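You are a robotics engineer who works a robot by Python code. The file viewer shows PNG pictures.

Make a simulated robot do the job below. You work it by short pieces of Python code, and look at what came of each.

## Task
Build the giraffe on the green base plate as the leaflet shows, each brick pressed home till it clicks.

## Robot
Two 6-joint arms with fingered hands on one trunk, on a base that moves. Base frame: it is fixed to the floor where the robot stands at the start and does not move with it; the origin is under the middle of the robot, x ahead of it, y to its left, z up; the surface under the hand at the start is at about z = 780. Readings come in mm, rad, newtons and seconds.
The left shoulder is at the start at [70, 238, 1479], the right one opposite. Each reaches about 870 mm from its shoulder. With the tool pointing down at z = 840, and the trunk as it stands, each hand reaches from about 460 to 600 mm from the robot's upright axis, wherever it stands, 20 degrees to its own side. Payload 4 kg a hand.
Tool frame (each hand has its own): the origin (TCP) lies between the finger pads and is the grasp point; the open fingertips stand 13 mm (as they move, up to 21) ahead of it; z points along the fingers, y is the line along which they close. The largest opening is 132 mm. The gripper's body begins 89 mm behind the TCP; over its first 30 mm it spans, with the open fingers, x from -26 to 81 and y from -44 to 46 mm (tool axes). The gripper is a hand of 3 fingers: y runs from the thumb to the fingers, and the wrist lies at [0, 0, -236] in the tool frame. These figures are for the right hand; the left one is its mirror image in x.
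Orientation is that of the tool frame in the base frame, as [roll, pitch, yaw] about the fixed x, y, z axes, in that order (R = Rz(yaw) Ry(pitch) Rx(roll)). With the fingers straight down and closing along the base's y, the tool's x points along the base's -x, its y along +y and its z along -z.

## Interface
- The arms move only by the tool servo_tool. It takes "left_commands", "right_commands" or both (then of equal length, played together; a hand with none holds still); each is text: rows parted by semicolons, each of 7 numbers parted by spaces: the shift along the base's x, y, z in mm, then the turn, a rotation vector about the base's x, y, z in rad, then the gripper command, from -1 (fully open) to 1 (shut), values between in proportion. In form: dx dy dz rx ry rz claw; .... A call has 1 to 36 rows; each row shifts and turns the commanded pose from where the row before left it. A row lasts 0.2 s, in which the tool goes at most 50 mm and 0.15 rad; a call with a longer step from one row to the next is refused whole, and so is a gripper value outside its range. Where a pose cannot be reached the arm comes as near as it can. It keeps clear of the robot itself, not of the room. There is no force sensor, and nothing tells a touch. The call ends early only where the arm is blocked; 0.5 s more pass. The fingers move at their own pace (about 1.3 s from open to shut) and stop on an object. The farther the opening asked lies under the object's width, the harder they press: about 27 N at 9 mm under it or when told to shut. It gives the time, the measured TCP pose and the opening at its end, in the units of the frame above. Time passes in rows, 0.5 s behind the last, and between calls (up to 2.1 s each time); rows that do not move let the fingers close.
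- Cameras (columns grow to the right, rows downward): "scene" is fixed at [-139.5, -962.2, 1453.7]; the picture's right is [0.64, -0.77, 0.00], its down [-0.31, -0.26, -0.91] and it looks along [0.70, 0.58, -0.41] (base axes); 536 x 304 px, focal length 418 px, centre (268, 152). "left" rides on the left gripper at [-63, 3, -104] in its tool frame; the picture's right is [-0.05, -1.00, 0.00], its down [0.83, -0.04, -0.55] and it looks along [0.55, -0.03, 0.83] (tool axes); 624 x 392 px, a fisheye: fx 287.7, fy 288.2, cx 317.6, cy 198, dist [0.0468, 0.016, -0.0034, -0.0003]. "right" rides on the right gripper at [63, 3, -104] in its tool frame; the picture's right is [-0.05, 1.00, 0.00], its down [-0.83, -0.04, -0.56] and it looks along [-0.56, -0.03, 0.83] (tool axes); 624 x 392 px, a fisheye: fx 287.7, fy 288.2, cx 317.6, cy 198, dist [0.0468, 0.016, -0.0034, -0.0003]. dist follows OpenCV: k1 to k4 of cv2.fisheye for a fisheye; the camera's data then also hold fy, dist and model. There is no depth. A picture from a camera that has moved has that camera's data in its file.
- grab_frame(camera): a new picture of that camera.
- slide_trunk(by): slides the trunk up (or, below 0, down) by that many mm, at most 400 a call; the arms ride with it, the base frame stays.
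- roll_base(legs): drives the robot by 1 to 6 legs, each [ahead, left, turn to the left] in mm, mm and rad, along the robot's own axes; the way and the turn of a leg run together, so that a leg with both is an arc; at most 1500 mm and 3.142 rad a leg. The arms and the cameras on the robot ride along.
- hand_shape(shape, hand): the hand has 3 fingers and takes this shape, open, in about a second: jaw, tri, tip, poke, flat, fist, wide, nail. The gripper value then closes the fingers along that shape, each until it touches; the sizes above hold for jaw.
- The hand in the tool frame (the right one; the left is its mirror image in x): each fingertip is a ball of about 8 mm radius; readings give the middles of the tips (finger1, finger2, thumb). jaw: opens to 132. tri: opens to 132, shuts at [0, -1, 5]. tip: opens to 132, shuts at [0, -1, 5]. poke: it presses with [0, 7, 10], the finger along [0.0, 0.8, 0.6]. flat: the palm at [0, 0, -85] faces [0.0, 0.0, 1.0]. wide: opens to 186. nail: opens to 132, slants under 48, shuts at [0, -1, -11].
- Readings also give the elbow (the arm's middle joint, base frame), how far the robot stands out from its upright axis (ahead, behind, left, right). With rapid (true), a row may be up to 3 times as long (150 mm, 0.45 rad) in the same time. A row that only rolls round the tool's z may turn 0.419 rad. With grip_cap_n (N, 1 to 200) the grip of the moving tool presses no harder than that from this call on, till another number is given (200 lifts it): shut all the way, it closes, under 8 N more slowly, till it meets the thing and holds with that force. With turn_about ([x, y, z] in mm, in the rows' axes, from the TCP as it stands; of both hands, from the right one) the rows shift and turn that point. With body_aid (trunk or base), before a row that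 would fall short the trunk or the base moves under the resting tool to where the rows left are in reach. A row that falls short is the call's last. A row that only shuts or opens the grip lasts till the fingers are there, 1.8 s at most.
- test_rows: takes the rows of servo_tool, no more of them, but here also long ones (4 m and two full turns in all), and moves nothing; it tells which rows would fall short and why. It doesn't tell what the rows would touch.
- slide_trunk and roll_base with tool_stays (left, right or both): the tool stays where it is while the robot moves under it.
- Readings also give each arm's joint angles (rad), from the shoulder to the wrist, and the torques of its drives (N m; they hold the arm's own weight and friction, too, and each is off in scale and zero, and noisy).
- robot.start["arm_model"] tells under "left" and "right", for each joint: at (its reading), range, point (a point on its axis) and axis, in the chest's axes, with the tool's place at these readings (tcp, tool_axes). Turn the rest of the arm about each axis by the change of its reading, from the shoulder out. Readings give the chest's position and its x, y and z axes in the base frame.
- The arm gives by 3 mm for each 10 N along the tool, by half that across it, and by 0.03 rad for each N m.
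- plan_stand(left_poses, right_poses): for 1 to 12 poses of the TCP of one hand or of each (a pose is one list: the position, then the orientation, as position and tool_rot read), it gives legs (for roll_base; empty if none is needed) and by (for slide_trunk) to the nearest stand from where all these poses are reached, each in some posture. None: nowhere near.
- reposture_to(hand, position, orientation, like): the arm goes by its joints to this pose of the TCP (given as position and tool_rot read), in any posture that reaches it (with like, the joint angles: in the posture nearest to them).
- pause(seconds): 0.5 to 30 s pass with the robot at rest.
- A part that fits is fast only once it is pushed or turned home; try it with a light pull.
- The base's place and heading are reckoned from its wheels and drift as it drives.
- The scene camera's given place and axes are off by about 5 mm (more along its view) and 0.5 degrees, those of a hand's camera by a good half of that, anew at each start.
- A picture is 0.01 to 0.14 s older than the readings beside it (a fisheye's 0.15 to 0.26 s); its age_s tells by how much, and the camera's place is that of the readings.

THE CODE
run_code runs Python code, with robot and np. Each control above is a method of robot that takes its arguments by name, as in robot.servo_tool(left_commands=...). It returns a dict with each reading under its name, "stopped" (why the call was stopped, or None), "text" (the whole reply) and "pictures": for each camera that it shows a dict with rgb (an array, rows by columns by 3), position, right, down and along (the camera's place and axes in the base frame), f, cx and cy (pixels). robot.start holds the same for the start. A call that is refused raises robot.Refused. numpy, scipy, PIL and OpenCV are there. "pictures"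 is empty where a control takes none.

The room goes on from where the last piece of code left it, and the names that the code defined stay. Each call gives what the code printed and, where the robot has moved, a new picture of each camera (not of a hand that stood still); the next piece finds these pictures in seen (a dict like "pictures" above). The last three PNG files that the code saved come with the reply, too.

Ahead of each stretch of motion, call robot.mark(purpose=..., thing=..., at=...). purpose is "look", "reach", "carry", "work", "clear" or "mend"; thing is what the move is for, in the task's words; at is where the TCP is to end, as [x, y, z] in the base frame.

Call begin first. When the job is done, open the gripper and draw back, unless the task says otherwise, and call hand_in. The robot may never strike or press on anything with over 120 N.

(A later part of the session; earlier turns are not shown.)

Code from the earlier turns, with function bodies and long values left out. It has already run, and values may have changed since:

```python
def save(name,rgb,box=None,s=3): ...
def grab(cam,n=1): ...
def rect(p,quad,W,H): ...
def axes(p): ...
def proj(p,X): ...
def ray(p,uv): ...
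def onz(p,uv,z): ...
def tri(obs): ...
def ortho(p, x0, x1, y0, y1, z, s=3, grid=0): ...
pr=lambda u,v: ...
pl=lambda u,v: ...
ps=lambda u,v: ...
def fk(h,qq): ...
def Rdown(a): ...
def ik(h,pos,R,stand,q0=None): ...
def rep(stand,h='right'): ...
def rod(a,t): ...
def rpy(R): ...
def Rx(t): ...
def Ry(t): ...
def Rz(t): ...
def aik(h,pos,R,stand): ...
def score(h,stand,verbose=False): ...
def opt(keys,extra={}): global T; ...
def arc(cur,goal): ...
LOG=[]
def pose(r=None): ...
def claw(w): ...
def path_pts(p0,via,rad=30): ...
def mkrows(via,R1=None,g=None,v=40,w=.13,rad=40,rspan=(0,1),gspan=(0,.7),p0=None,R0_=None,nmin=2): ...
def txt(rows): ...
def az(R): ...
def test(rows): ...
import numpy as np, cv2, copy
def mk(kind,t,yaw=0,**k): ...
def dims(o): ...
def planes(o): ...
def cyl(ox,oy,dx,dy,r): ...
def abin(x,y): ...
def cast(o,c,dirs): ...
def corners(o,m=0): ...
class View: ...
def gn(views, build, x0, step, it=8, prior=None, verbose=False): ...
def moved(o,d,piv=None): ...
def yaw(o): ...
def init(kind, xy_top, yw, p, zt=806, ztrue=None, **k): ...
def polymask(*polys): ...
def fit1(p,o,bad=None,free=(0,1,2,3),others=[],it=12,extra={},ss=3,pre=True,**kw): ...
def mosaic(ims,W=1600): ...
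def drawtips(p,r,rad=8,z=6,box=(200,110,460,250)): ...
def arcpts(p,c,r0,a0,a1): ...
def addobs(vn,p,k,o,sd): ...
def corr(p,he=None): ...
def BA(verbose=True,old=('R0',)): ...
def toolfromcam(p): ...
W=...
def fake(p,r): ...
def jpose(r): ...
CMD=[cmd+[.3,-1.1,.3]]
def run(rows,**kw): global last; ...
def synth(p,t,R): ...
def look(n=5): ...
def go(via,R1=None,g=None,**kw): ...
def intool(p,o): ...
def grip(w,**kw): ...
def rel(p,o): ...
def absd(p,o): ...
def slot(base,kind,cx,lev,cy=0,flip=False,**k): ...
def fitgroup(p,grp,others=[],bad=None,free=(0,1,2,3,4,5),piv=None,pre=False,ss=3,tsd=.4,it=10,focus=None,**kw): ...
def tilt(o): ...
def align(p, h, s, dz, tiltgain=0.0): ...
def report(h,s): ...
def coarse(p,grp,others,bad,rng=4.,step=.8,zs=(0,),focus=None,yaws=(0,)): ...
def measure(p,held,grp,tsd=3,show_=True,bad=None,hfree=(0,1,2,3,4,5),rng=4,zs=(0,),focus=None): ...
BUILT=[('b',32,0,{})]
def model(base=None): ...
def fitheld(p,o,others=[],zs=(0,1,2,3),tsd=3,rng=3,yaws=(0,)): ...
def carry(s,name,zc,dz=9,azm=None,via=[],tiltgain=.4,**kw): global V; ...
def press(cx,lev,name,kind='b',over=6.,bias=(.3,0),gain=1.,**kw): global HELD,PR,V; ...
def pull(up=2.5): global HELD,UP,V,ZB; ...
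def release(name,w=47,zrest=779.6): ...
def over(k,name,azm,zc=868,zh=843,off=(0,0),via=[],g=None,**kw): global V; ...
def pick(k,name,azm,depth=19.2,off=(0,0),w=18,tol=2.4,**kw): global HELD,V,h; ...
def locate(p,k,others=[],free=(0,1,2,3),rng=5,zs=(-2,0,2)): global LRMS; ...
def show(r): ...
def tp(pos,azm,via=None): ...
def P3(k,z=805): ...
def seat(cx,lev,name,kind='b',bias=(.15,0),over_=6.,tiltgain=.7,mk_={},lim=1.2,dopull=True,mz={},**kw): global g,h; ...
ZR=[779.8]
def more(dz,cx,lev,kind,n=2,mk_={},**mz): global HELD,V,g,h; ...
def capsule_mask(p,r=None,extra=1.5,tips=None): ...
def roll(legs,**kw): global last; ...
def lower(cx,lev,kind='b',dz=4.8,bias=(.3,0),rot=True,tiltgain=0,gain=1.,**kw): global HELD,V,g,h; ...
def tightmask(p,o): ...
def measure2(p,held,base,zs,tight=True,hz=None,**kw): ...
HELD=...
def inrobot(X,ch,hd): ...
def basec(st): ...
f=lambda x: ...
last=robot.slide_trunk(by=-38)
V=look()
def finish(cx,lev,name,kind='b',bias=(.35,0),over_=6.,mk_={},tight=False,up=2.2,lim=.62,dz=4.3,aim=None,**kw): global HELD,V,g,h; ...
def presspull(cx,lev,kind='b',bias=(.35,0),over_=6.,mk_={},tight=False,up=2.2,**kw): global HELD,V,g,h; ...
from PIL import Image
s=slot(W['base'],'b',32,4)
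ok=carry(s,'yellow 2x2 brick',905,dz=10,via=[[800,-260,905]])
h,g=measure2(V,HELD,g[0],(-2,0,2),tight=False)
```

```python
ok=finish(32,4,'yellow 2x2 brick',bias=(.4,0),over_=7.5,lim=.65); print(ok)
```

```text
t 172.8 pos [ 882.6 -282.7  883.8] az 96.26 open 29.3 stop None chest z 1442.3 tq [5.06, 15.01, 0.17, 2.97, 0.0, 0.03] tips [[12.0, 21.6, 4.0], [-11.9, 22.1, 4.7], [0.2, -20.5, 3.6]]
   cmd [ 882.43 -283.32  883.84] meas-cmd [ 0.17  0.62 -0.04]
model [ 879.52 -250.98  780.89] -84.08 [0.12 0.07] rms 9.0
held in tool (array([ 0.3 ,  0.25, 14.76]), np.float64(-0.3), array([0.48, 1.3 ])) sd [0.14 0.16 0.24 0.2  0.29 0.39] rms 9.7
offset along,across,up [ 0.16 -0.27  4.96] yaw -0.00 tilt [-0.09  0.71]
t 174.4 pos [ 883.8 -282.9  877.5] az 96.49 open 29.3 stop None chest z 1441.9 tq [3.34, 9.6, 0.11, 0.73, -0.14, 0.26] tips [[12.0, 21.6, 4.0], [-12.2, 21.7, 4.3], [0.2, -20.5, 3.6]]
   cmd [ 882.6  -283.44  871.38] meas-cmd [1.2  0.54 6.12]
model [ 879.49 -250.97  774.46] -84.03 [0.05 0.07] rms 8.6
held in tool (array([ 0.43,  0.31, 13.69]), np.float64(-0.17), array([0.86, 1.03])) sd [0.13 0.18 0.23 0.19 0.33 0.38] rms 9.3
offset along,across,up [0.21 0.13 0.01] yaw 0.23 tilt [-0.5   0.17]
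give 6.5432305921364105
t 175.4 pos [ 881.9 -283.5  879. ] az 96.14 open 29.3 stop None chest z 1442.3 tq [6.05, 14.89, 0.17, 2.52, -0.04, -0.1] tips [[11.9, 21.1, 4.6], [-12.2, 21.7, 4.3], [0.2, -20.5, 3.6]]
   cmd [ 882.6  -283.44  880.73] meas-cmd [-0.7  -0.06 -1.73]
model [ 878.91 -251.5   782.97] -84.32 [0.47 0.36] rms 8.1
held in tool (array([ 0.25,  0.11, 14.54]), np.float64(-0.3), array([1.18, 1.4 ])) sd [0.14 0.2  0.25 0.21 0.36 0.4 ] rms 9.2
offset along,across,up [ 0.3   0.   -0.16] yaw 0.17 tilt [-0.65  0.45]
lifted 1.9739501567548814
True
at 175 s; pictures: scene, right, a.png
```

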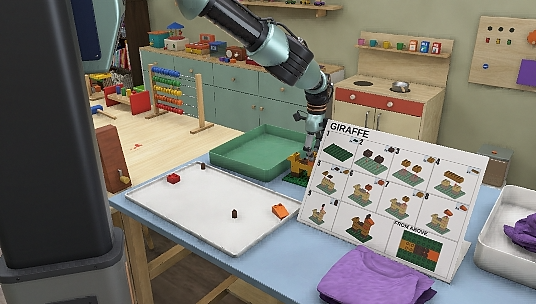

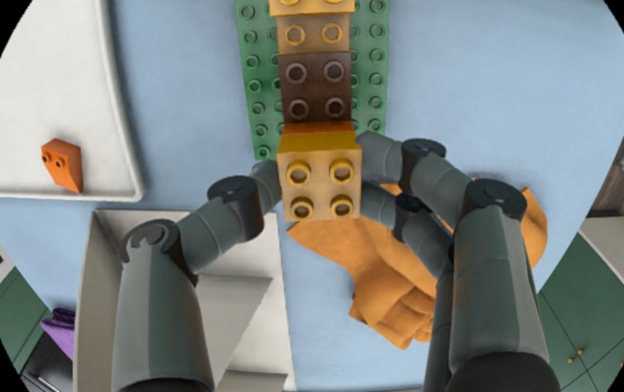

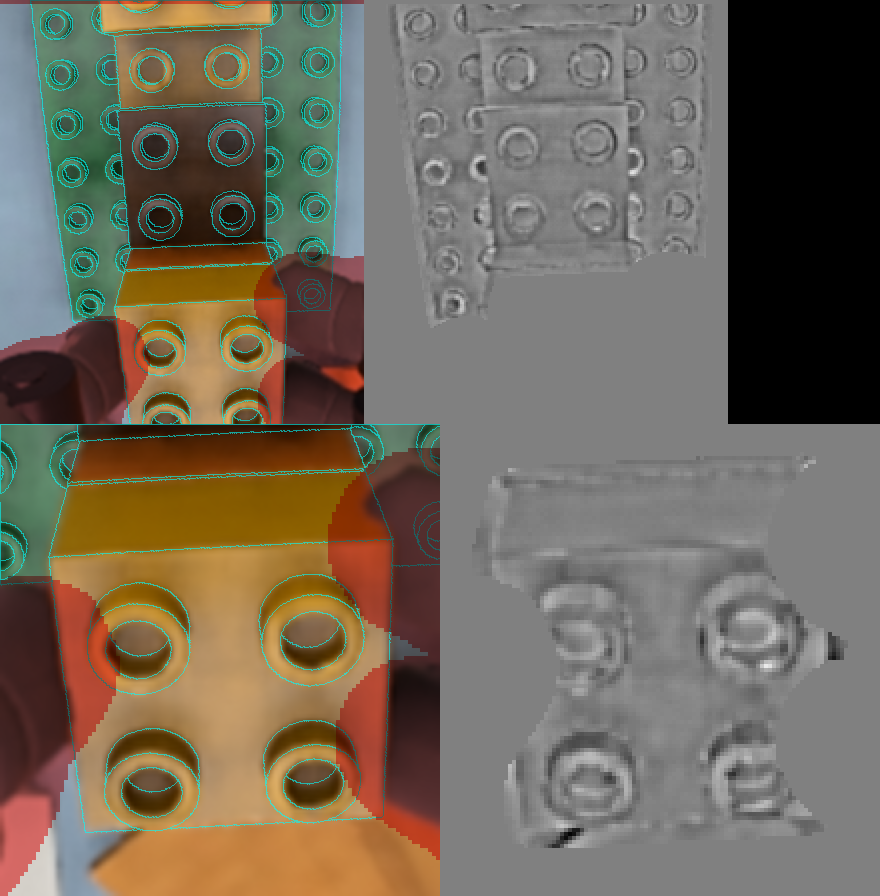

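```python
release('yellow 2x2 brick',zrest=ZR[0]); BUILT.append(('b',32,4,{}))
ok=over('head','orange head slope',71.5,zc=915,zh=843,off=(-6.5,0),g=claw(50),via=[[790,-278,915]])
print(ok)
if ok: o=locate(V,'head',rng=6)
```

```text
t 177.2 pos [ 881.9 -283.1  878.3] az 96.26 open 46.6 stop None chest z 1442.4 tq [6.08, 15.2, 0.12, 2.63, 0.03, 0.02] tips [[10.9, 31.1, 5.1], [-11.7, 31.1, 4.8], [0.5, -32.3, 4.0]]
   cmd [ 882.6  -283.44  878.45] meas-cmd [-0.7   0.34 -0.15]
t 179.7 pos [ 656.1 -322.6  842.6] az 71.73 open 49.7 stop None chest z 1440.0 tq [-0.69, 7.03, 0.21, 1.74, 0.09, 0.05] tips [[11.8, 32.3, 5.9], [-12.0, 31.7, 5.2], [0.3, -33.7, 4.6]]
   cmd [ 654.99 -323.38  843.  ] meas-cmd [ 1.11  0.78 -0.4 ]
True
head [ 654.16 -326.98  786.45] -108.87 moved [ 1.24  2.56 -0.05] sd [0.17 0.22 0.66 0.47] rms 9.3 in tool (array([-3.79,  0.32, 56.55]), np.float64(-0.61), array([0.11, 0.03]))
at 180 s; pictures: scene, right, c.png
```

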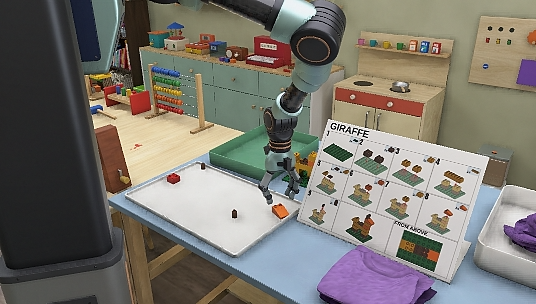

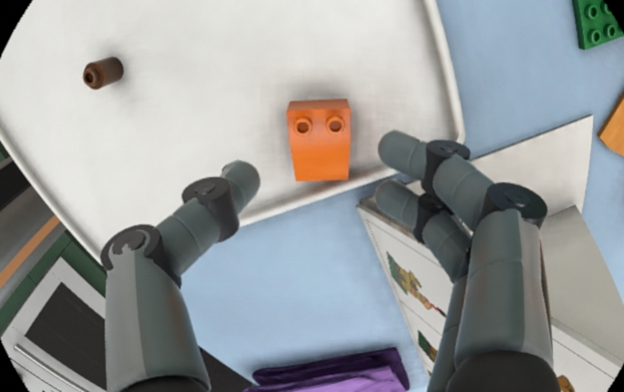

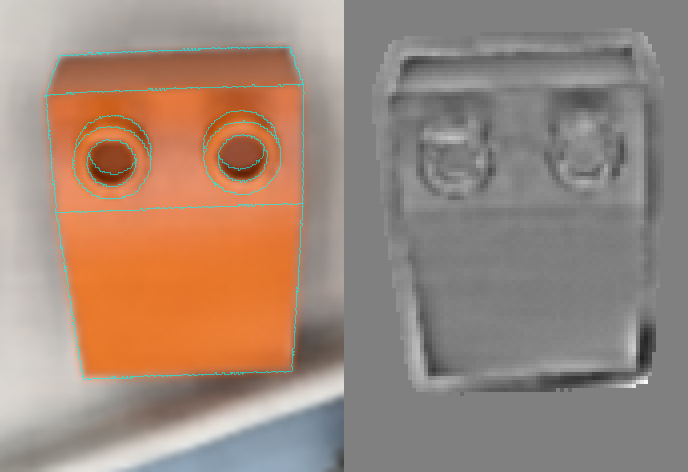

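```python
def landing(k,azm,depth,off,tips=None,box=(190,60,440,260)):
    o=W[k]; R1=Rdown(azm); tgt=o['t']+[0,0,depth]-R1@[off[0],off[1],0]
    im=V['rgb'].copy().astype(np.uint8); S=4
    im=cv2.resize(im,None,fx=S,fy=S,interpolation=cv2.INTER_CUBIC)
    th=np.linspace(0,6.283,40)
    for c in (last['right_fingertips'] if tips is None else tips):
        X=tgt+R1@np.array(c)
        for z,col in [(X[2],(255,0,0)),(787,(0,0,255))]:
            P=np.c_[X[0]+9*np.cos(th),X[1]+9*np.sin(th),np.full(40,z)]
            cv2.polylines(im,[np.int32((proj(V,P)+.5)*S)],True,col,1)
    Image.fromarray(im[box[1]*S:box[3]*S,box[0]*S:box[2]*S]).save('d.png')
landing('head',71.1,15.7,(-6.8,0))
```

```text
at 180 s; pictures: d.png
```

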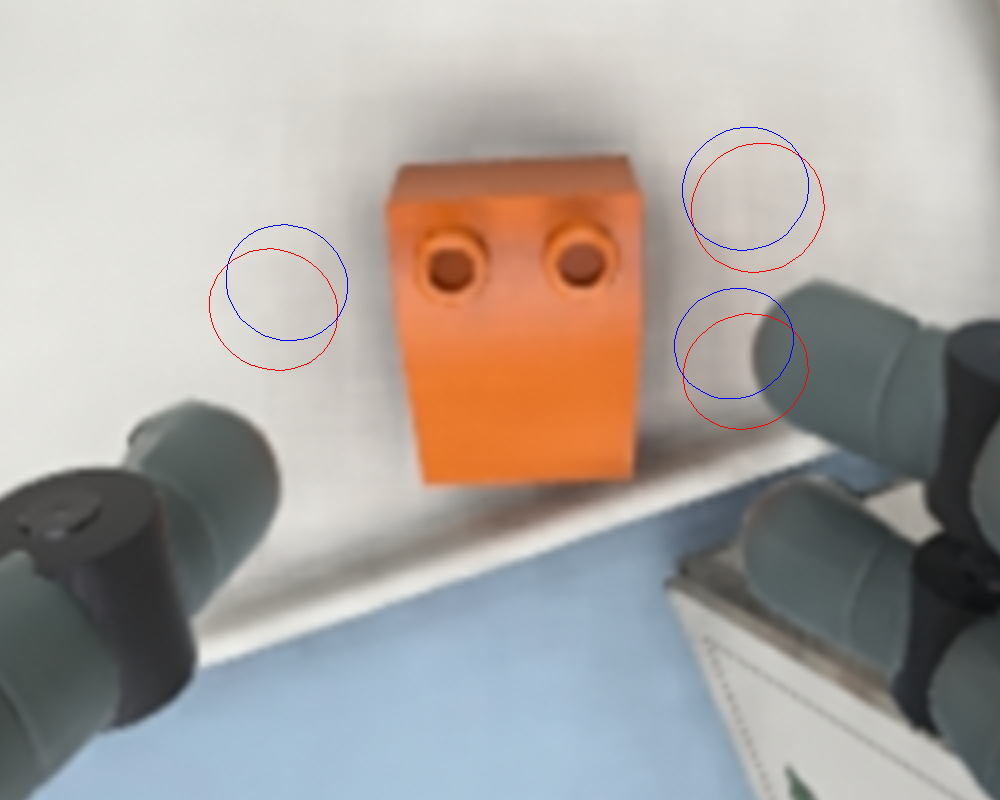

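```python
def ray(p,u,v):
    K=np.array([[287.7,0,317.6],[0,288.2,198],[0,0,1]]); D=np.array([0.0468,0.016,-0.0034,-0.0003])
    x=cv2.fisheye.undistortPoints(np.array([[[u,v]]],float),K,D)[0,0]
    d=np.array(p['right'])*x[0]+np.array(p['down'])*x[1]+np.array(p['along']); return d/np.linalg.norm(d)
def onz(p,u,v,z):
    d=ray(p,u,v); P=np.array(p['position']); return P+d*(z-P[2])/d[2]
print(onz(V,358,204,781),onz(V,591,116,781),onz(V,470,158,781))
R1=Rdown(71.1); tgt=W['head']['t']+[0,0,15.7]-R1@[-6.8,0,0]
for q in [(-26,47,-10),(-28,68,-38),(-28,46,-90)]: print(tgt+R1@q)
```

```text
[ 660.98 -383.7   781.  ] [ 853.72 -374.09  781.  ] [ 744.39 -375.83  781.  ]
[ 692.41 -360.37  812.15]
[ 711.63 -369.07  840.15]
[ 690.81 -361.94  892.15]
at 180 s; pictures: none, as the robot has not moved
```

```python
ok=pick('head','orange head slope',71.1,depth=15.7,off=(-6.8,0)); print(ok)
```

```text
t 181.1 pos [ 655.2 -321.5  800.8] az 70.87 open 49.7 stop None chest z 1440.0 tq [-1.11, 8.58, 0.14, 2.76, -0.08, 0.05] tips [[11.8, 32.3, 5.9], [-12.0, 31.7, 5.2], [0.3, -33.7, 4.6]]
   cmd [ 656.36 -320.55  802.15] meas-cmd [-1.16 -0.95 -1.35]
Traceback (most recent call last):
  File "code104", line 1, in <module>
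    ok=pick('head','orange head slope',71.1,depth=15.7,off=(-6.8,0)); print(ok)
  File "code46", line 19, in pick
    V=look(); o=locate(V,k,free=(0,1,2) if o['kind']=='horn' else (0,1,2,3),rng=3); e=intool(V,o)[0]-[off[0],off[1],depth]
                ~~~~~~^^^^^^^^^^^^^^^^^^^^^^^^^^^^^^^^^^^^^^^^^^^^^^^^^^^^^^^^^^^^
  File "code46", line 25, in locate
    g,d=coarse(p,[W[k]],ot,bad,rng=rng,zs=zs); g,v,x,sd=fitgroup(p,g,ot,bad,free=free,it=14); o=g[0]; LRMS=v.rms
        ~~~~~~^^^^^^^^^^^^^^^^^^^^^^^^^^^^^^^
  File "code35", line 4, in coarse
    v=View(p,grp+others,ray,proj,bad=bad,ss=2,focus=foc,band=8,pad=16); v.setup(grp+others)
TypeError: ray() missing 1 required positional argument: 'v'
at 181 s; pictures: scene, right
```

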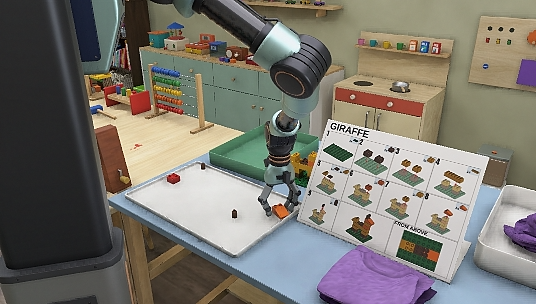

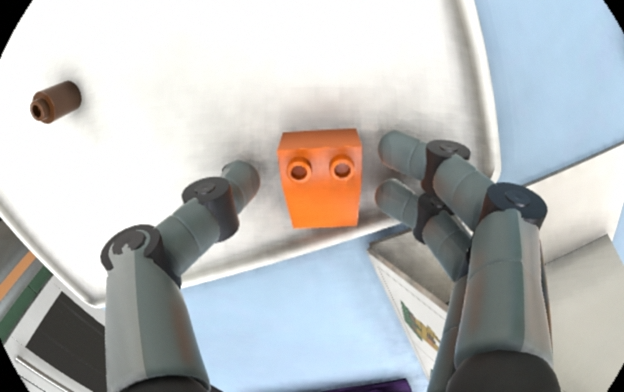

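```python
import linecache,re
for k in list(linecache.cache.keys()):
    if k.startswith('code'):
        L=linecache.cache[k][2] if len(linecache.cache[k])>2 else []
        for i,l in enumerate(L):
            if re.match(r'def (ray|onz|landing)\(',l):
                j=i+1
                while j<len(L) and L[j].startswith(' '): j+=1
                print(k,i); print(''.join(L[i:j]))
```

```text
code3 15
code3 25
code102 0
code103 0
code103 4
at 181 s; pictures: none, as the robot has not moved
```

```python
def ray(p,uv):
    uv=np.asarray(uv,float)
    x=(uv[...,0]-p['cx'])/p['f']; y=(uv[...,1]-p['cy'])/p.get('fy',p['f'])
    if 'dist' in p:
        td=np.hypot(x,y); th=td.copy(); k=p['dist']
        for i in range(20): th=td/(1+k[0]*th**2+k[1]*th**4+k[2]*th**6+k[3]*th**8)
        s=np.sin(th)/np.maximum(td,1e-9); d=np.stack([x*s,y*s,np.cos(th)],-1)
    else:
        d=np.stack([x,y,np.ones_like(x)],-1); d/=np.linalg.norm(d,axis=-1,keepdims=True)
    return d@axes(p)
def onz(p,uv,z):
    d=ray(p,uv); t=(z-p['position'][2])/d[...,2]
    return p['position']+d*np.asarray(t)[...,None]
V=look(); o=locate(V,'head',rng=3); e=intool(V,o)[0]-[-6.8,0,15.7]; print(e)
if np.abs(e).max()<2.4 and LRMS<16:
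    grip(18); V=look(); h=fitheld(V,o); HELD=rel(V,h)
```

```text
head [ 655.   -327.57  785.2 ] -108.63 moved [ 0.84 -0.59 -1.24] sd [0.12 0.17 0.36 0.32] rms 9.0 in tool (array([-7.08,  1.1 , 16.94]), np.float64(0.57), array([-0.  , -0.26]))
[-0.28  1.1   1.24]
t 182.1 pos [ 655.3 -321.4  801. ] az 70.87 open 30.1 stop None chest z 1440.0 tq [-1.03, 8.06, 0.11, 2.59, 0.0, 0.01] tips [[12.0, 22.0, 4.0], [-11.9, 22.3, 4.9], [-0.2, -20.9, 3.3]]
   cmd [ 656.36 -320.55  802.15] meas-cmd [-1.06 -0.85 -1.15]
held (array([-6.66,  0.69, 13.7 ]), np.float64(0.32), array([ 0.75, -0.16])) sd [0.23 0.21 0.49 0.38 0.45 0.52] rms 9.7
at 182 s; pictures: scene, right, c.png, b.png
```

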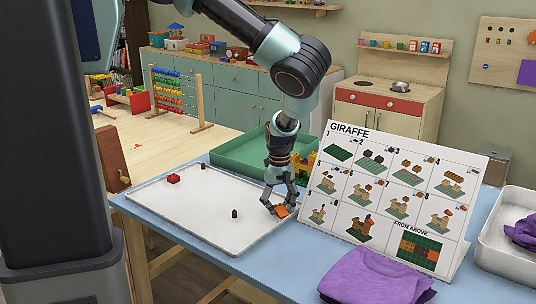

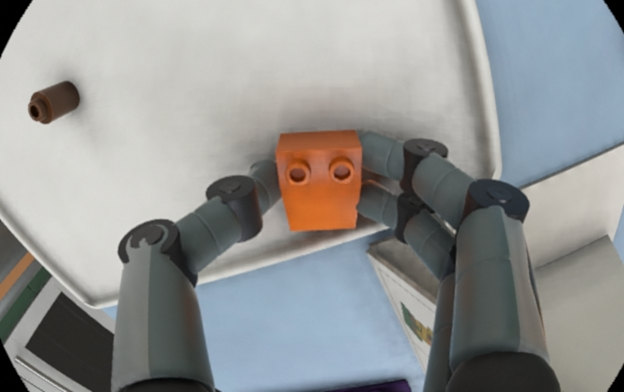

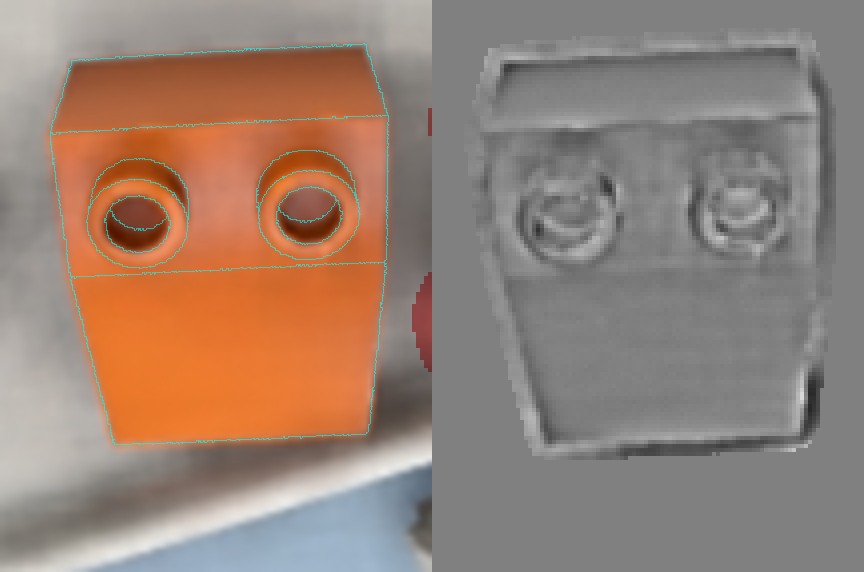

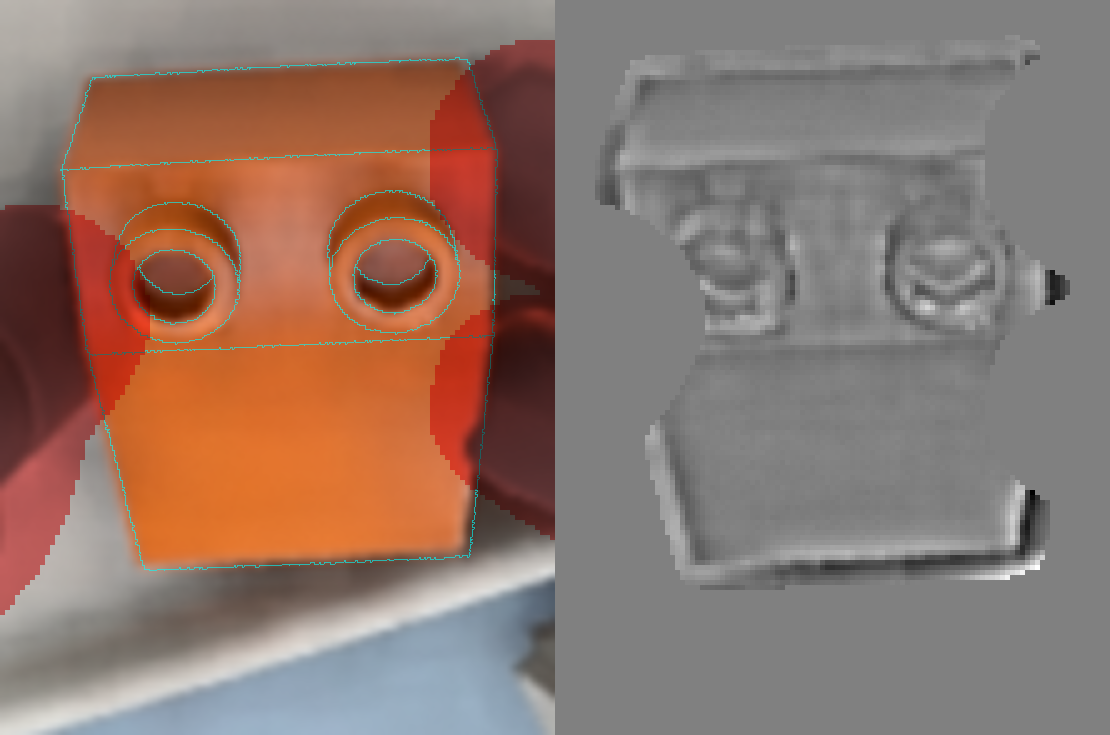

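```python
s=slot(W['base'],'head',40,5,lip=7.3)
ok=carry(s,'orange head slope',922,dz=10,via=[[780,-282,922]]); print(ok)
if ok:
    h,g=measure(V,HELD,model(),zs=(-2,0,2),rng=4); e=report(h,slot(g[0],'head',40,5,lip=7.3))
```

```text
right hand would fall short: row 4, 5 (row 4: joint 1 at its end (1 is at the shoulder); short by 21.0 mm and 0.035 rad; another posture of the arm reaches the last pose; with body_aid the robot looks for a place from which the rows are in reach)
right fingertips at the last pose, as now bent (base frame): [[903.0, -270.0, 903.0], [905.0, -294.0, 902.0], [861.0, -286.0, 903.0]]
False
at 182 s; pictures: scene
```

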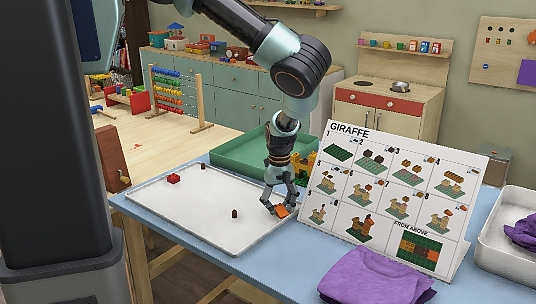

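```python
def carry2(s,name,pts,dz=10,azm=None,tiltgain=.4,zc=None,doit=True,**kw):
    global V
    azm=yaw(W['base'])+180 if azm is None else azm
    R1=Rdown(azm); hh=absd(dict(t=np.zeros(3),R=R1),HELD)
    t1,R1=align(dict(t=np.zeros(3),R=R1),hh,s,dz,tiltgain)
    rows=go(pts+[[t1[0],t1[1],zc],t1],R1,rad=kw.pop('rad',32),rspan=kw.pop('rspan',(.1,.85)),**kw)
    r=robot.test_rows(right_commands=txt(rows))['text']
    if not r.startswith('every row is in reach') or not doit: print(r); print(CMD[0]+np.cumsum(np.array(rows)[:,:3],0)); return False
    robot.mark(purpose='carry',thing=name,at=t1.tolist()); run(rows); V=look(); return True
p=CMD[0]
ok=carry2(s,'orange head slope',[[p[0],p[1],845],[800,-284,922]],zc=922)
print(ok)
if ok:
    h,g=measure(V,HELD,model(),zs=(-2,0,2),rng=4); e=report(h,slot(g[0],'head',40,5,lip=7.3))
```

```text
t 184.6 pos [ 881.1 -284.   906. ] az 95.45 open 30.0 stop None chest z 1440.0 tq [5.74, 15.23, 0.09, 2.1, -0.06, 0.12] tips [[12.0, 22.0, 4.0], [-11.9, 22.3, 4.9], [-0.2, -20.9, 3.3]]
   cmd [ 881.59 -284.81  907.13] meas-cmd [-0.49  0.81 -1.13]
True
model [ 880.59 -252.03  781.49] -84.22 [-0.16  0.08] coarse [ 0.85 -0.39  0.    0.  ] then [ 0.83 -0.13  0.49  0.1  -0.08 -0.16] sd [0.05 0.06 0.19 0.08 0.08 0.07] rms 8.2
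held [ 882.73 -291.58  893.36] -84.75 [0.81 0.19] moved [-0.23 -0.26 -0.05 -0.45  0.3   1.32] sd [0.22 0.22 0.39 0.32 0.29 0.5 ] rms 8.3 in tool (array([-6.89,  0.43, 13.75]), np.float64(-0.14), array([0.32, 1.13]))
offset along,across,up [-0.25 -1.56  9.41] yaw -0.53 tilt [-0.01  0.97]
at 185 s; pictures: scene, right, a.png
```

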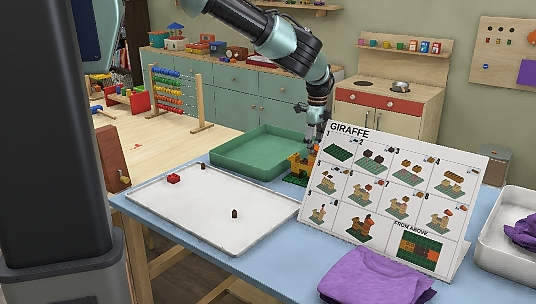

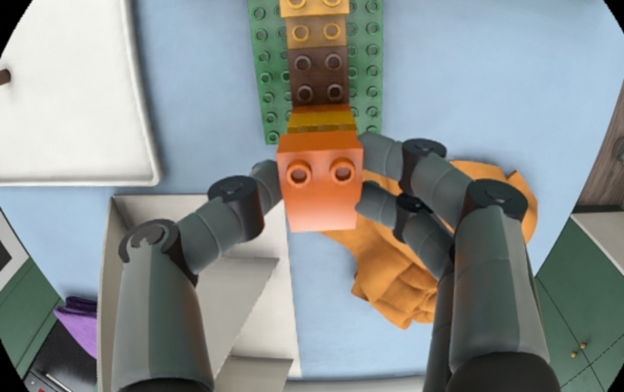

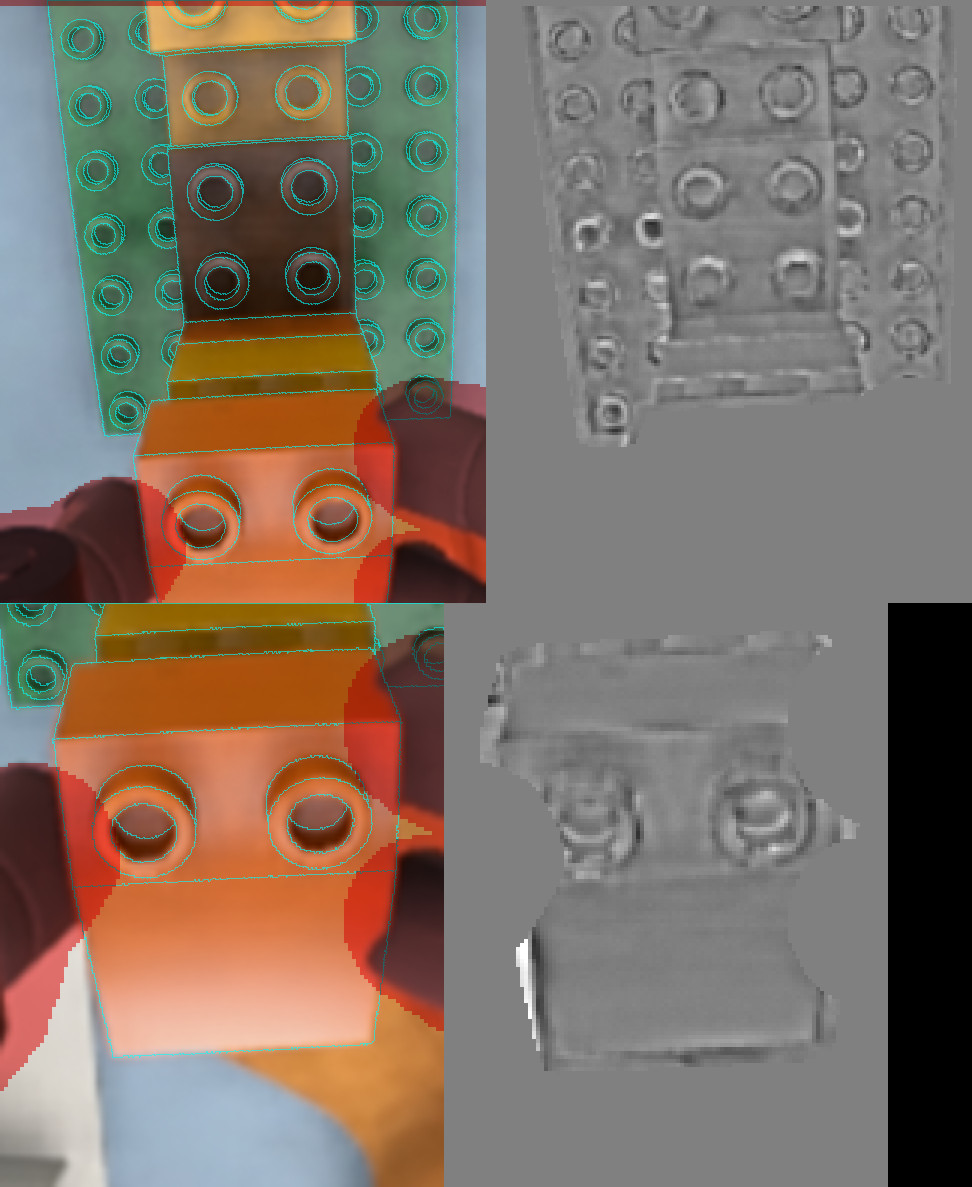

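```python
robot.mark(purpose='carry',thing='orange head slope',at=(CMD[0]-[0,0,4.6]).tolist())
lower(40,5,'head',dz=4.8,bias=(.2,-.3),tiltgain=.5,lip=7.3)
h,g=measure2(V,HELD,g[0],(-2,0,2),tight=False); e=report(h,slot(g[0],'head',40,5,lip=7.3))
```

```text
t 185.4 pos [ 882.6 -284.4  901.1] az 95.86 open 30.0 stop None chest z 1440.0 tq [4.78, 15.84, 0.09, 2.68, -0.03, 0.11] tips [[12.0, 22.0, 4.0], [-11.9, 22.3, 4.9], [-0.2, -20.9, 3.3]]
   cmd [ 882.72 -285.17  902.52] meas-cmd [-0.12  0.77 -1.42]
model [ 880.68 -252.11  781.13] -84.21 [-0.32  0.1 ] rms 8.5
held in tool (array([-6.96,  0.38, 13.87]), np.float64(-0.14), array([0.34, 1.26])) sd [0.19 0.24 0.39 0.28 0.27 0.49] rms 6.5
offset along,across,up [ 0.27 -0.15  5.03] yaw -0.11 tilt [-0.1   0.84]
at 185 s; pictures: scene, right, a.png
```

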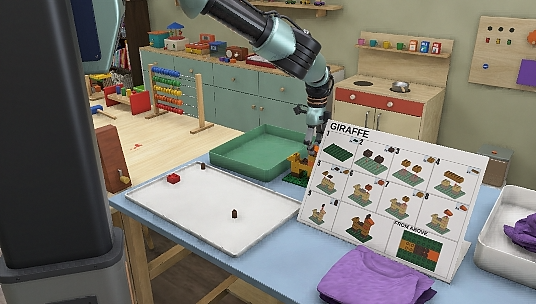

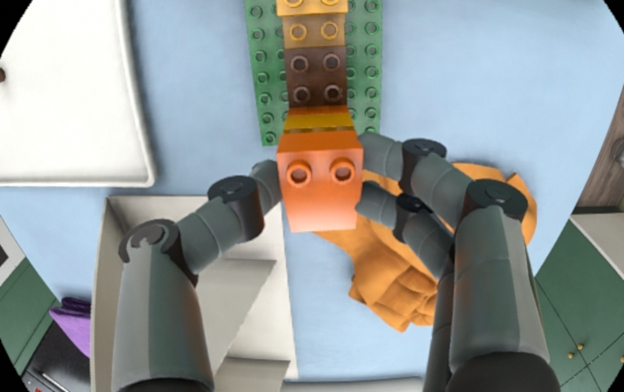

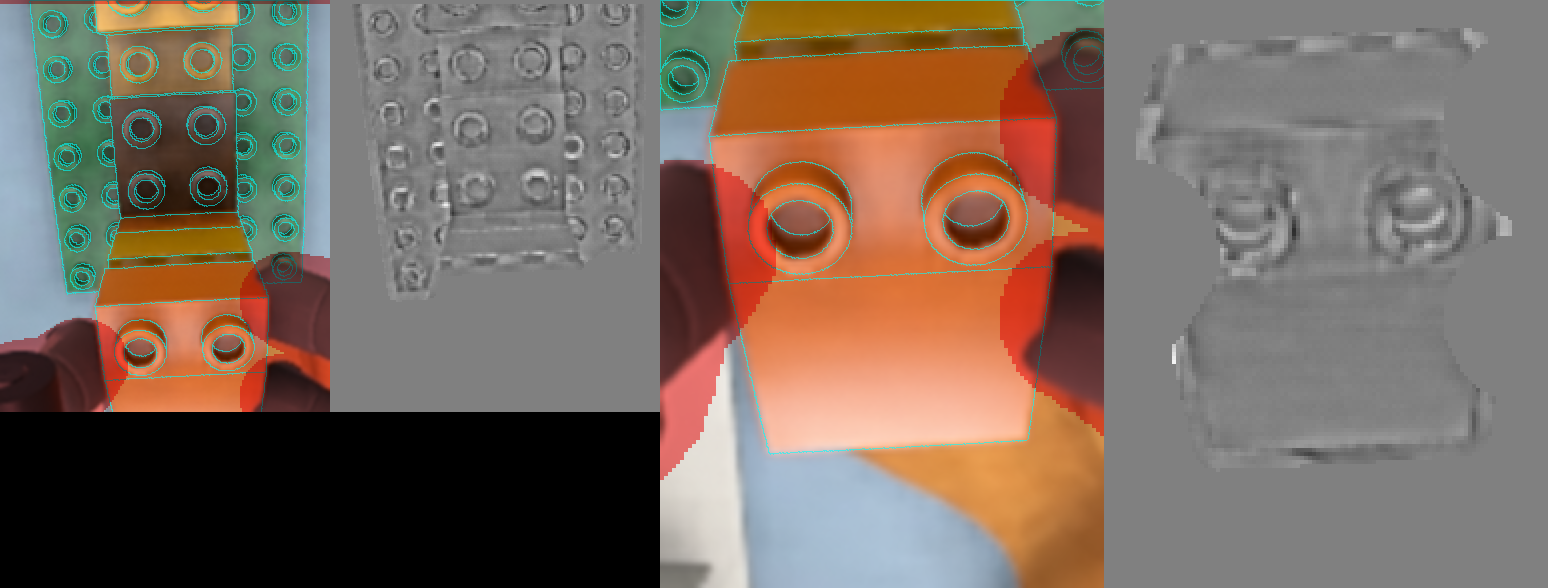

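```python
robot.mark(purpose='work',thing='orange head slope',at=(CMD[0]-[0,0,5]).tolist())
ok=presspull(40,5,'head',bias=(.3,0),over_=7.5,mk_=dict(lip=7.3)); print(ok)
```

```text
t 186.9 pos [ 883.  -285.1  895.6] az 95.97 open 30.7 stop None chest z 1440.8 tq [2.76, 10.11, 0.14, 1.74, 0.29, 0.43] tips [[12.6, 20.9, 3.5], [-12.2, 20.7, 4.3], [-0.2, -20.9, 3.3]]
   cmd [ 882.83 -285.18  889.99] meas-cmd [0.17 0.08 5.61]
model [ 879.81 -252.04  773.98] -84.29 [0.08 0.07] rms 8.6
held in tool (array([-6.91,  0.47, 12.9 ]), np.float64(0.08), array([0.45, 1.18])) sd [0.21 0.27 0.42 0.32 0.29 0.52] rms 7.3
offset along,across,up [0.28 0.28 0.68] yaw 0.32 tilt [-0.33  0.09]
give 7.024435433327312
t 188.0 pos [ 883.3 -284.4  899.6] az 95.91 open 30.1 stop None chest z 1440.4 tq [5.74, 15.75, 0.08, 2.29, 0.05, -0.1] tips [[12.6, 20.9, 3.5], [-12.2, 20.7, 4.3], [-0.2, -20.9, 3.3]]
   cmd [ 882.83 -285.18  899.82] meas-cmd [ 0.47  0.78 -0.22]
model [ 880.27 -253.45  784.18] -84.42 [-0.22  0.73] rms 8.2
held in tool (array([-7.11,  0.09, 13.69]), np.float64(-0.14), array([1.22, 0.7 ])) sd [0.21 0.27 0.43 0.31 0.3  0.53] rms 6.4
offset along,across,up [ 0.22  0.06 -0.99] yaw 0.17 tilt [-0.37 -0.01]
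lifted 3.184650489143678
True
at 188 s; pictures: scene, right, a.png
```

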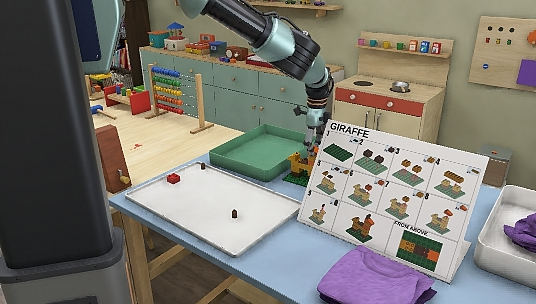

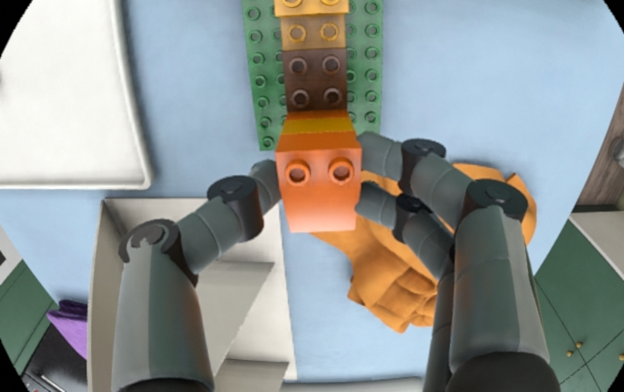

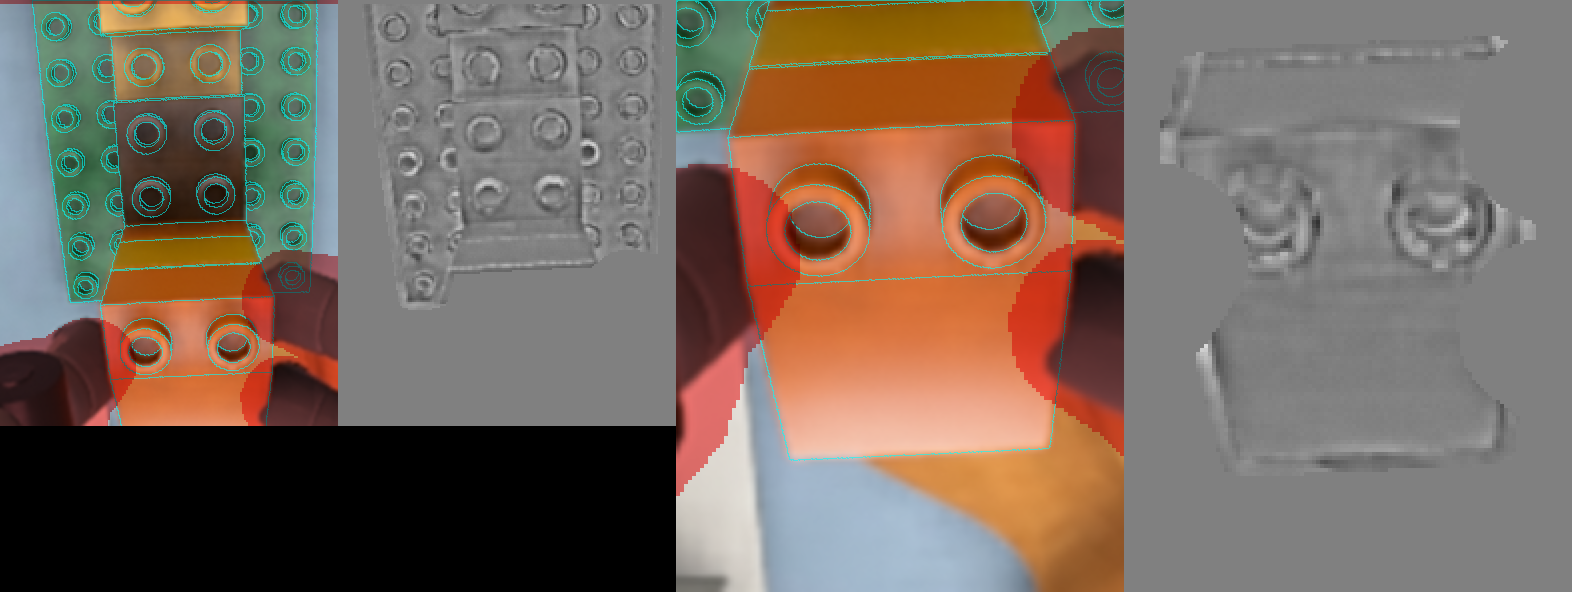

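```python
for i,(rows,r) in enumerate(LOG):
    t=np.array(r['right_fingertips'])
    if t[0,2]<-2 or abs(t[0,0]-12)>2: print(i,'%.1f'%r.get('time',r.get('t',0)) if ('time' in r or 't' in r) else '',rows[-1][6],r.get('right_opening'),t.tolist())
print([k for k in last.keys()])
print(last['text'])
print(robot.start['text'][:3000] if 'text' in robot.start else robot.start.keys())
```

```text
49 101.6 0.36363636363636365 40.4 [[11.1, 26.9, -11.3], [-11.5, 26.7, -10.8], [0.6, -30.0, -12.2]]
50 103.7 0.36363636363636365 40.7 [[11.4, 28.2, -10.8], [-11.8, 29.1, -11.7], [0.6, -30.0, -12.2]]
51 104.4 1.0 31.1 [[12.2, 21.8, -11.4], [-11.9, 22.2, -10.4], [-0.5, -24.4, -12.0]]
52 105.4 1.0 25.2 [[11.6, 18.3, -10.6], [-12.5, 18.9, -11.6], [0.0, -23.0, -12.6]]
53 109.1 1.0 25.0 [[11.6, 18.3, -10.6], [-12.5, 18.9, -11.6], [0.0, -23.0, -12.6]]
54 110.4 1.0 25.0 [[11.6, 18.3, -10.6], [-12.5, 18.9, -11.6], [0.0, -23.0, -12.6]]
55 111.4 1.0 25.1 [[11.6, 18.3, -10.6], [-12.5, 18.9, -11.6], [0.0, -23.0, -12.6]]
56 112.6 1.0 24.7 [[11.6, 18.3, -10.6], [-12.5, 18.9, -11.6], [0.0, -23.0, -12.6]]
57 113.7 1.0 23.1 [[11.6, 18.3, -10.6], [-12.5, 18.9, -11.6], [0.0, -23.0, -12.6]]
58 114.5 1.0 23.1 [[11.6, 18.3, -10.6], [-12.5, 18.9, -11.6], [0.0, -23.0, -12.6]]
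59 115.6 1.0 23.6 [[11.6, 18.3, -10.6], [-12.5, 18.9, -11.6], [0.0, -23.0, -12.6]]
60 116.6 1.0 21.9 [[12.1, 19.3, -10.5], [-11.8, 18.6, -10.9], [-0.5, -23.4, -10.4]]
61 118.0 0.33333333333333337 46.9 [[13.1, 30.3, -11.1], [-11.8, 30.3, -10.9], [0.5, -31.7, -10.8]]
62 122.1 0.33333333333333337 43.4 [[13.1, 30.3, -11.1], [-11.8, 30.3, -10.9], [0.1, -31.3, -12.4]]
['stopped', 'text', 'time', 'left_position', 'left_tool_rot', 'left_opening', 'left_shape', 'left_fingertips', 'left_joint angles', 'left_joint torques', 'left_elbow', 'right_position', 'right_tool_rot', 'right_opening', 'right_shape', 'right_fingertips', 'right_joint angles', 'right_joint torques', 'right_elbow', "right joints allow a turn about the tool's z of", 'trunk travel left (down, up)', 'robot x, y, heading', 'stands out', 'chest position', 'chest axes', 'pictures']
time: 188.0
left_position: [313.9, 394.6, 1031.8]
left_tool_rot: [-3.141, -0.002, -2.181]
left_opening: 131.8
left_shape: jaw
left_fingertips: [[-12.5, 74.4, 5.5], [11.9, 73.1, 4.6], [0.5, -75.3, 3.0]]
left_joint angles: [0.531, -0.117, 0.0, 1.415, -0.106, -1.948, 1.59]
left_joint torques: [13.84, 0.39, 0.56, 7.79, 0.15, 0.05, 0.03]
left_elbow: [128.9, 152.6, 1182.2]
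right_position: [883.3, -284.4, 899.6]
right_tool_rot: [3.127, -0.002, 1.674]
right_opening: 30.1
right_shape: jaw
right_fingertips: [[12.6, 20.9, 3.5], [-12.2, 20.7, 4.3], [-0.2, -20.9, 3.3]]
right_joint angles: [-0.093, 0.991, 0.0, 1.031, 1.1, -1.187, 0.382]
right_joint torques: [5.74, 15.75, 0.08, 2.29, 0.05, -0.1, 0.02]
right_elbow: [608.3, -398.9, 1266.7]
right joints allow a turn about the tool's z of: [2.618, -3.316]
trunk travel left (down, up): [-887.0, 53.0]
robot x, y, heading: [146.7, -176.7, 0.962]
stands out: [651.0, 269.0, 296.0, 727.0]
chest position: [149.6, -172.9, 1440.4]
chest axes: [[0.5723, 0.8201, -0.0021], [-0.8201, 0.5723, 0.0014], [0.0024, 0.0009, 1.0]]
time: 0.0
left_position: [563.2, 190.9, 1069.8]
left_tool_rot: [-3.141, -0.002, -3.142]
left_opening: 131.8
left_shape: jaw
left_fingertips: [[-12.5, 74.4, 5.5], [11.9, 73.1, 4.6], [0.5, -75.3, 3.0]]
left_joint angles: [0.529, -0.119, 0.0, 1.415, -0.11, -1.944, 1.592]
left_joint torques: [14.5, -0.03, 0.14, 7.49, 0.13, -0.1, -0.03]
left_elbow: [256.9, 200.0, 1219.3]
right_position: [399.0, -206.2, 1029.2]
right_tool_rot: [3.142, -0.002, 3.14]
right_opening: 131.8
right_shape: jaw
right_fingertips: [[12.3, 73.4, 4.9], [-12.6, 74.4, 5.1], [0.3, -74.6, 4.0]]
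right_joint angles: [-0.009, -0.145, 0.0, 2.018, -0.161, -2.002, -1.641]
right_joint torques: [7.03, -1.68, 0.16, 6.1, 0.01, -0.03, 0.06]
right_elbow: [95.8, -193.0, 1162.2]
trunk travel left (down, up): [-925.0, 15.0]
robot x, y, heading: [0.2, -1.2, -0.002]
stands out: [651.0, 235.0, 299.0, 300.0]
chest position: [3.8, -0.4, 1478.1]
chest axes: [[1.0, 0.0, -0.0024], [0.0, 1.0, 0.0], [0.0024, 0.0, 1.0]]
at 188 s; pictures: none, as the robot has not moved
```

```python
print([ (j['range']) for j in robot.start['arm_model']['right']['joints']] if 'joints' in robot.start['arm_model']['right'] else robot.start['arm_model']['right'])
def tr(pts,az,**kw):
    rows=go(pts,Rdown(az),**kw); print(len(rows),robot.test_rows(right_commands=txt(rows))['text'][:300]); return rows
p=CMD[0]
_=tr([[p[0],p[1],932],[790,-270,928],[578,-239,862],[556,-234,843]],31,rad=30,rspan=(.15,.9))
_=tr([[p[0],p[1],932],[790,-270,928],[578,-239,862],[556,-234,803]],31,rad=30,rspan=(.15,.9))
_=tr([[p[0],p[1],945],[873,-276,945]],31,rad=30,rspan=(.15,.9))
_=tr([[p[0],p[1],945],[873,-276,945],[800,-200,945],[715,45,880],[706,66,803]],-22,rad=30,rspan=(.15,.9))
```

```text
{'at': [-0.00942, -0.14556, 0.0, 2.0176, -0.16022, -2.00172, -1.63974], 'range': [[-1.15192, 2.96706], [-0.40143, 2.56563], [0.0, 0.0], [0.03491, 2.51327], [-2.86234, 2.86234], [-2.00713, 2.00713], [-3.00197, 3.00197]], 'point': [[66.5, -167.9, 0.6], [66.5, -237.7, 0.6], [65.8, -223.7, -94.5], [94.2, -191.2, -316.8], [198.3, -193.6, -301.0], [392.4, -207.0, -210.7], [392.6, -207.0, -265.7]], 'axis': [[0.0, -1.0, 0.0], [-1.0, 0.0, 0.0071], [0.0, 0.0, 0.0], [-0.001, -0.9894, -0.145], [0.9048, -0.0627, 0.4211], [-0.069, -0.9976, -0.0003], [0.0037, 0.0, -1.0]], 'slides': [False, False, False, False, False, False, False], 'tcp': [393.2, -207.0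, -447.1], 'tool_axes': [[-1.0, 0.0, -0.0037], [0.0, 1.0, 0.0], [0.0037, 0.0, -1.0]]}
16 every row is in reach
right fingertips at the last pose, as now bent (base frame): [[578.0, -245.0, 838.0], [557.0, -257.0, 838.0], [546.0, -215.0, 839.0]]
16 every row is in reach
right fingertips at the last pose, as now bent (base frame): [[577.0, -245.0, 798.0], [557.0, -258.0, 798.0], [545.0, -216.0, 799.0]]
16 every row is in reach
right fingertips at the last pose, as now bent (base frame): [[894.0, -287.0, 940.0], [874.0, -300.0, 940.0], [862.0, -257.0, 941.0]]
29 every row is in reach
right fingertips at the last pose, as now bent (base frame): [[710.0, 43.0, 798.0], [688.0, 52.0, 798.0], [715.0, 86.0, 800.0]]
at 188 s; pictures: scene
```

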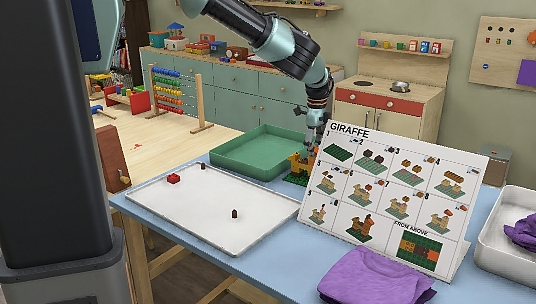

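```python
release('orange head slope',zrest=ZR[0]); BUILT.append(('head',40,5,dict(lip=7.3)))
p=CMD[0]; R1=Rdown(31); tgt=np.r_[(W['h1']['t']-R1@[0,2.8,0])[:2],838]
rows=go([[p[0],p[1],934],[790,-270,926],[tgt[0]+20,tgt[1]-3,862],tgt],R1,claw(25),rad=28,rspan=(.15,.9),gspan=(.3,.8))
r=robot.test_rows(right_commands=txt(rows))['text']; print(r[:100]); print((CMD[0]+np.cumsum(np.array(rows)[:,:3],0))[:7])
if r.startswith('every row is in reach'):
    robot.mark(purpose='reach',thing='first brown horn',at=tgt.tolist()); run(rows); V=look()
    o=locate(V,'h1',free=(0,1,2),rng=7)
```

```text
t 189.7 pos [ 882.9 -285.1  896.5] az 95.91 open 46.6 stop None chest z 1440.5 tq [5.08, 15.22, 0.11, 2.61, 0.0, 0.01] tips [[11.7, 30.9, 5.6], [-11.9, 30.6, 5.3], [0.0, -31.4, 3.5]]
   cmd [ 882.83 -285.18  896.33] meas-cmd [0.07 0.08 0.17]
every row is in reach
right fingertips at the last pose, as now bent (base frame): [[581.0, -254.0, 
[[ 882.83 -285.18  901.43]
 [ 882.4  -285.11  913.54]
 [ 872.61 -283.51  929.04]
 [ 847.19 -279.35  930.93]
 [ 816.18 -274.28  928.25]
 [ 785.38 -269.34  923.64]
 [ 755.24 -264.66  915.67]]
t 193.2 pos [ 554.3 -232.5  839.7] az 31.28 open 24.9 stop None chest z 1440.8 tq [-2.56, 5.0, 0.14, 5.27, -0.07, 0.0] tips [[12.7, 20.2, 4.6], [-11.4, 20.3, 4.4], [-0.3, -21.2, 4.2]]
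   cmd [ 554.72 -233.94  838.  ] meas-cmd [-0.42  1.44  1.7 ]
h1 [ 557.72 -235.52  784.7 ] -1.00 moved [ 1.56  0.82 -1.8 ] sd [0.3  0.18 0.78] rms 7.0 in tool (array([ 1.62,  3.15, 53.29]), np.float64(-32.23), array([ 0.14, -0.26]))
at 193 s; pictures: scene, right, c.png
```

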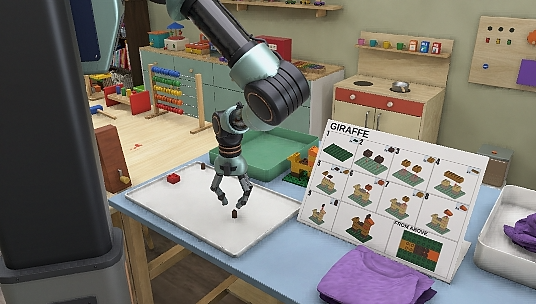

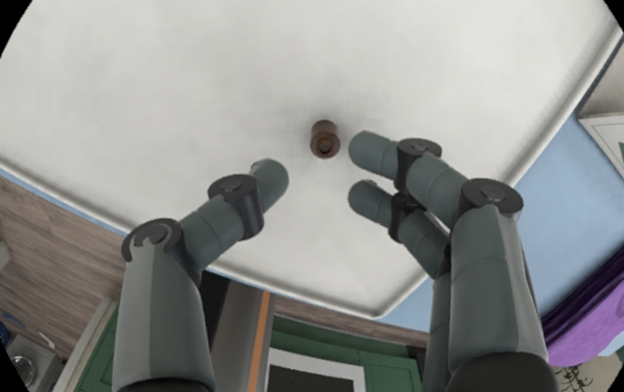

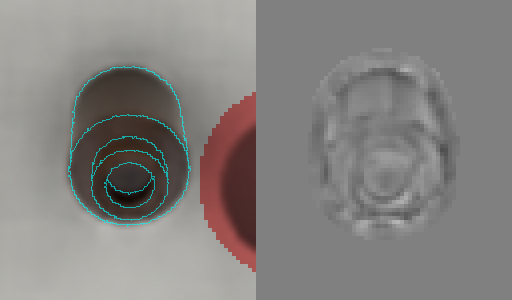

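```python
o=W['h1']; R1=Rdown(31); tgt=np.r_[(o['t']-R1@[0,2.8,0])[:2],803.2]+[-.2,.5,0]
robot.mark(purpose='reach',thing='first brown horn',at=tgt.tolist())
run(go([tgt],R1,v=13,rspan=(0,.6))); V=look(); o=locate(V,'h1',free=(0,1,2),rng=3)
```

```text
t 195.1 pos [ 557.1 -231.7  801.6] az 30.77 open 24.9 stop None chest z 1440.8 tq [-1.43, 4.63, 0.13, 4.64, 0.07, 0.01] tips [[12.7, 20.2, 4.6], [-11.4, 20.3, 4.4], [-0.3, -21.2, 4.2]]
   cmd [ 556.07 -232.62  803.2 ] meas-cmd [ 1.03  0.92 -1.6 ]
h1 [ 559.62 -234.71  787.58] -1.00 moved [1.9  0.82 2.88] sd [0.34 0.22 0.69] rms 8.1 in tool (array([ 1.95,  3.54, 15.64]), np.float64(-31.74), array([0.12, 0.22]))
at 195 s; pictures: scene, right, c.png
```

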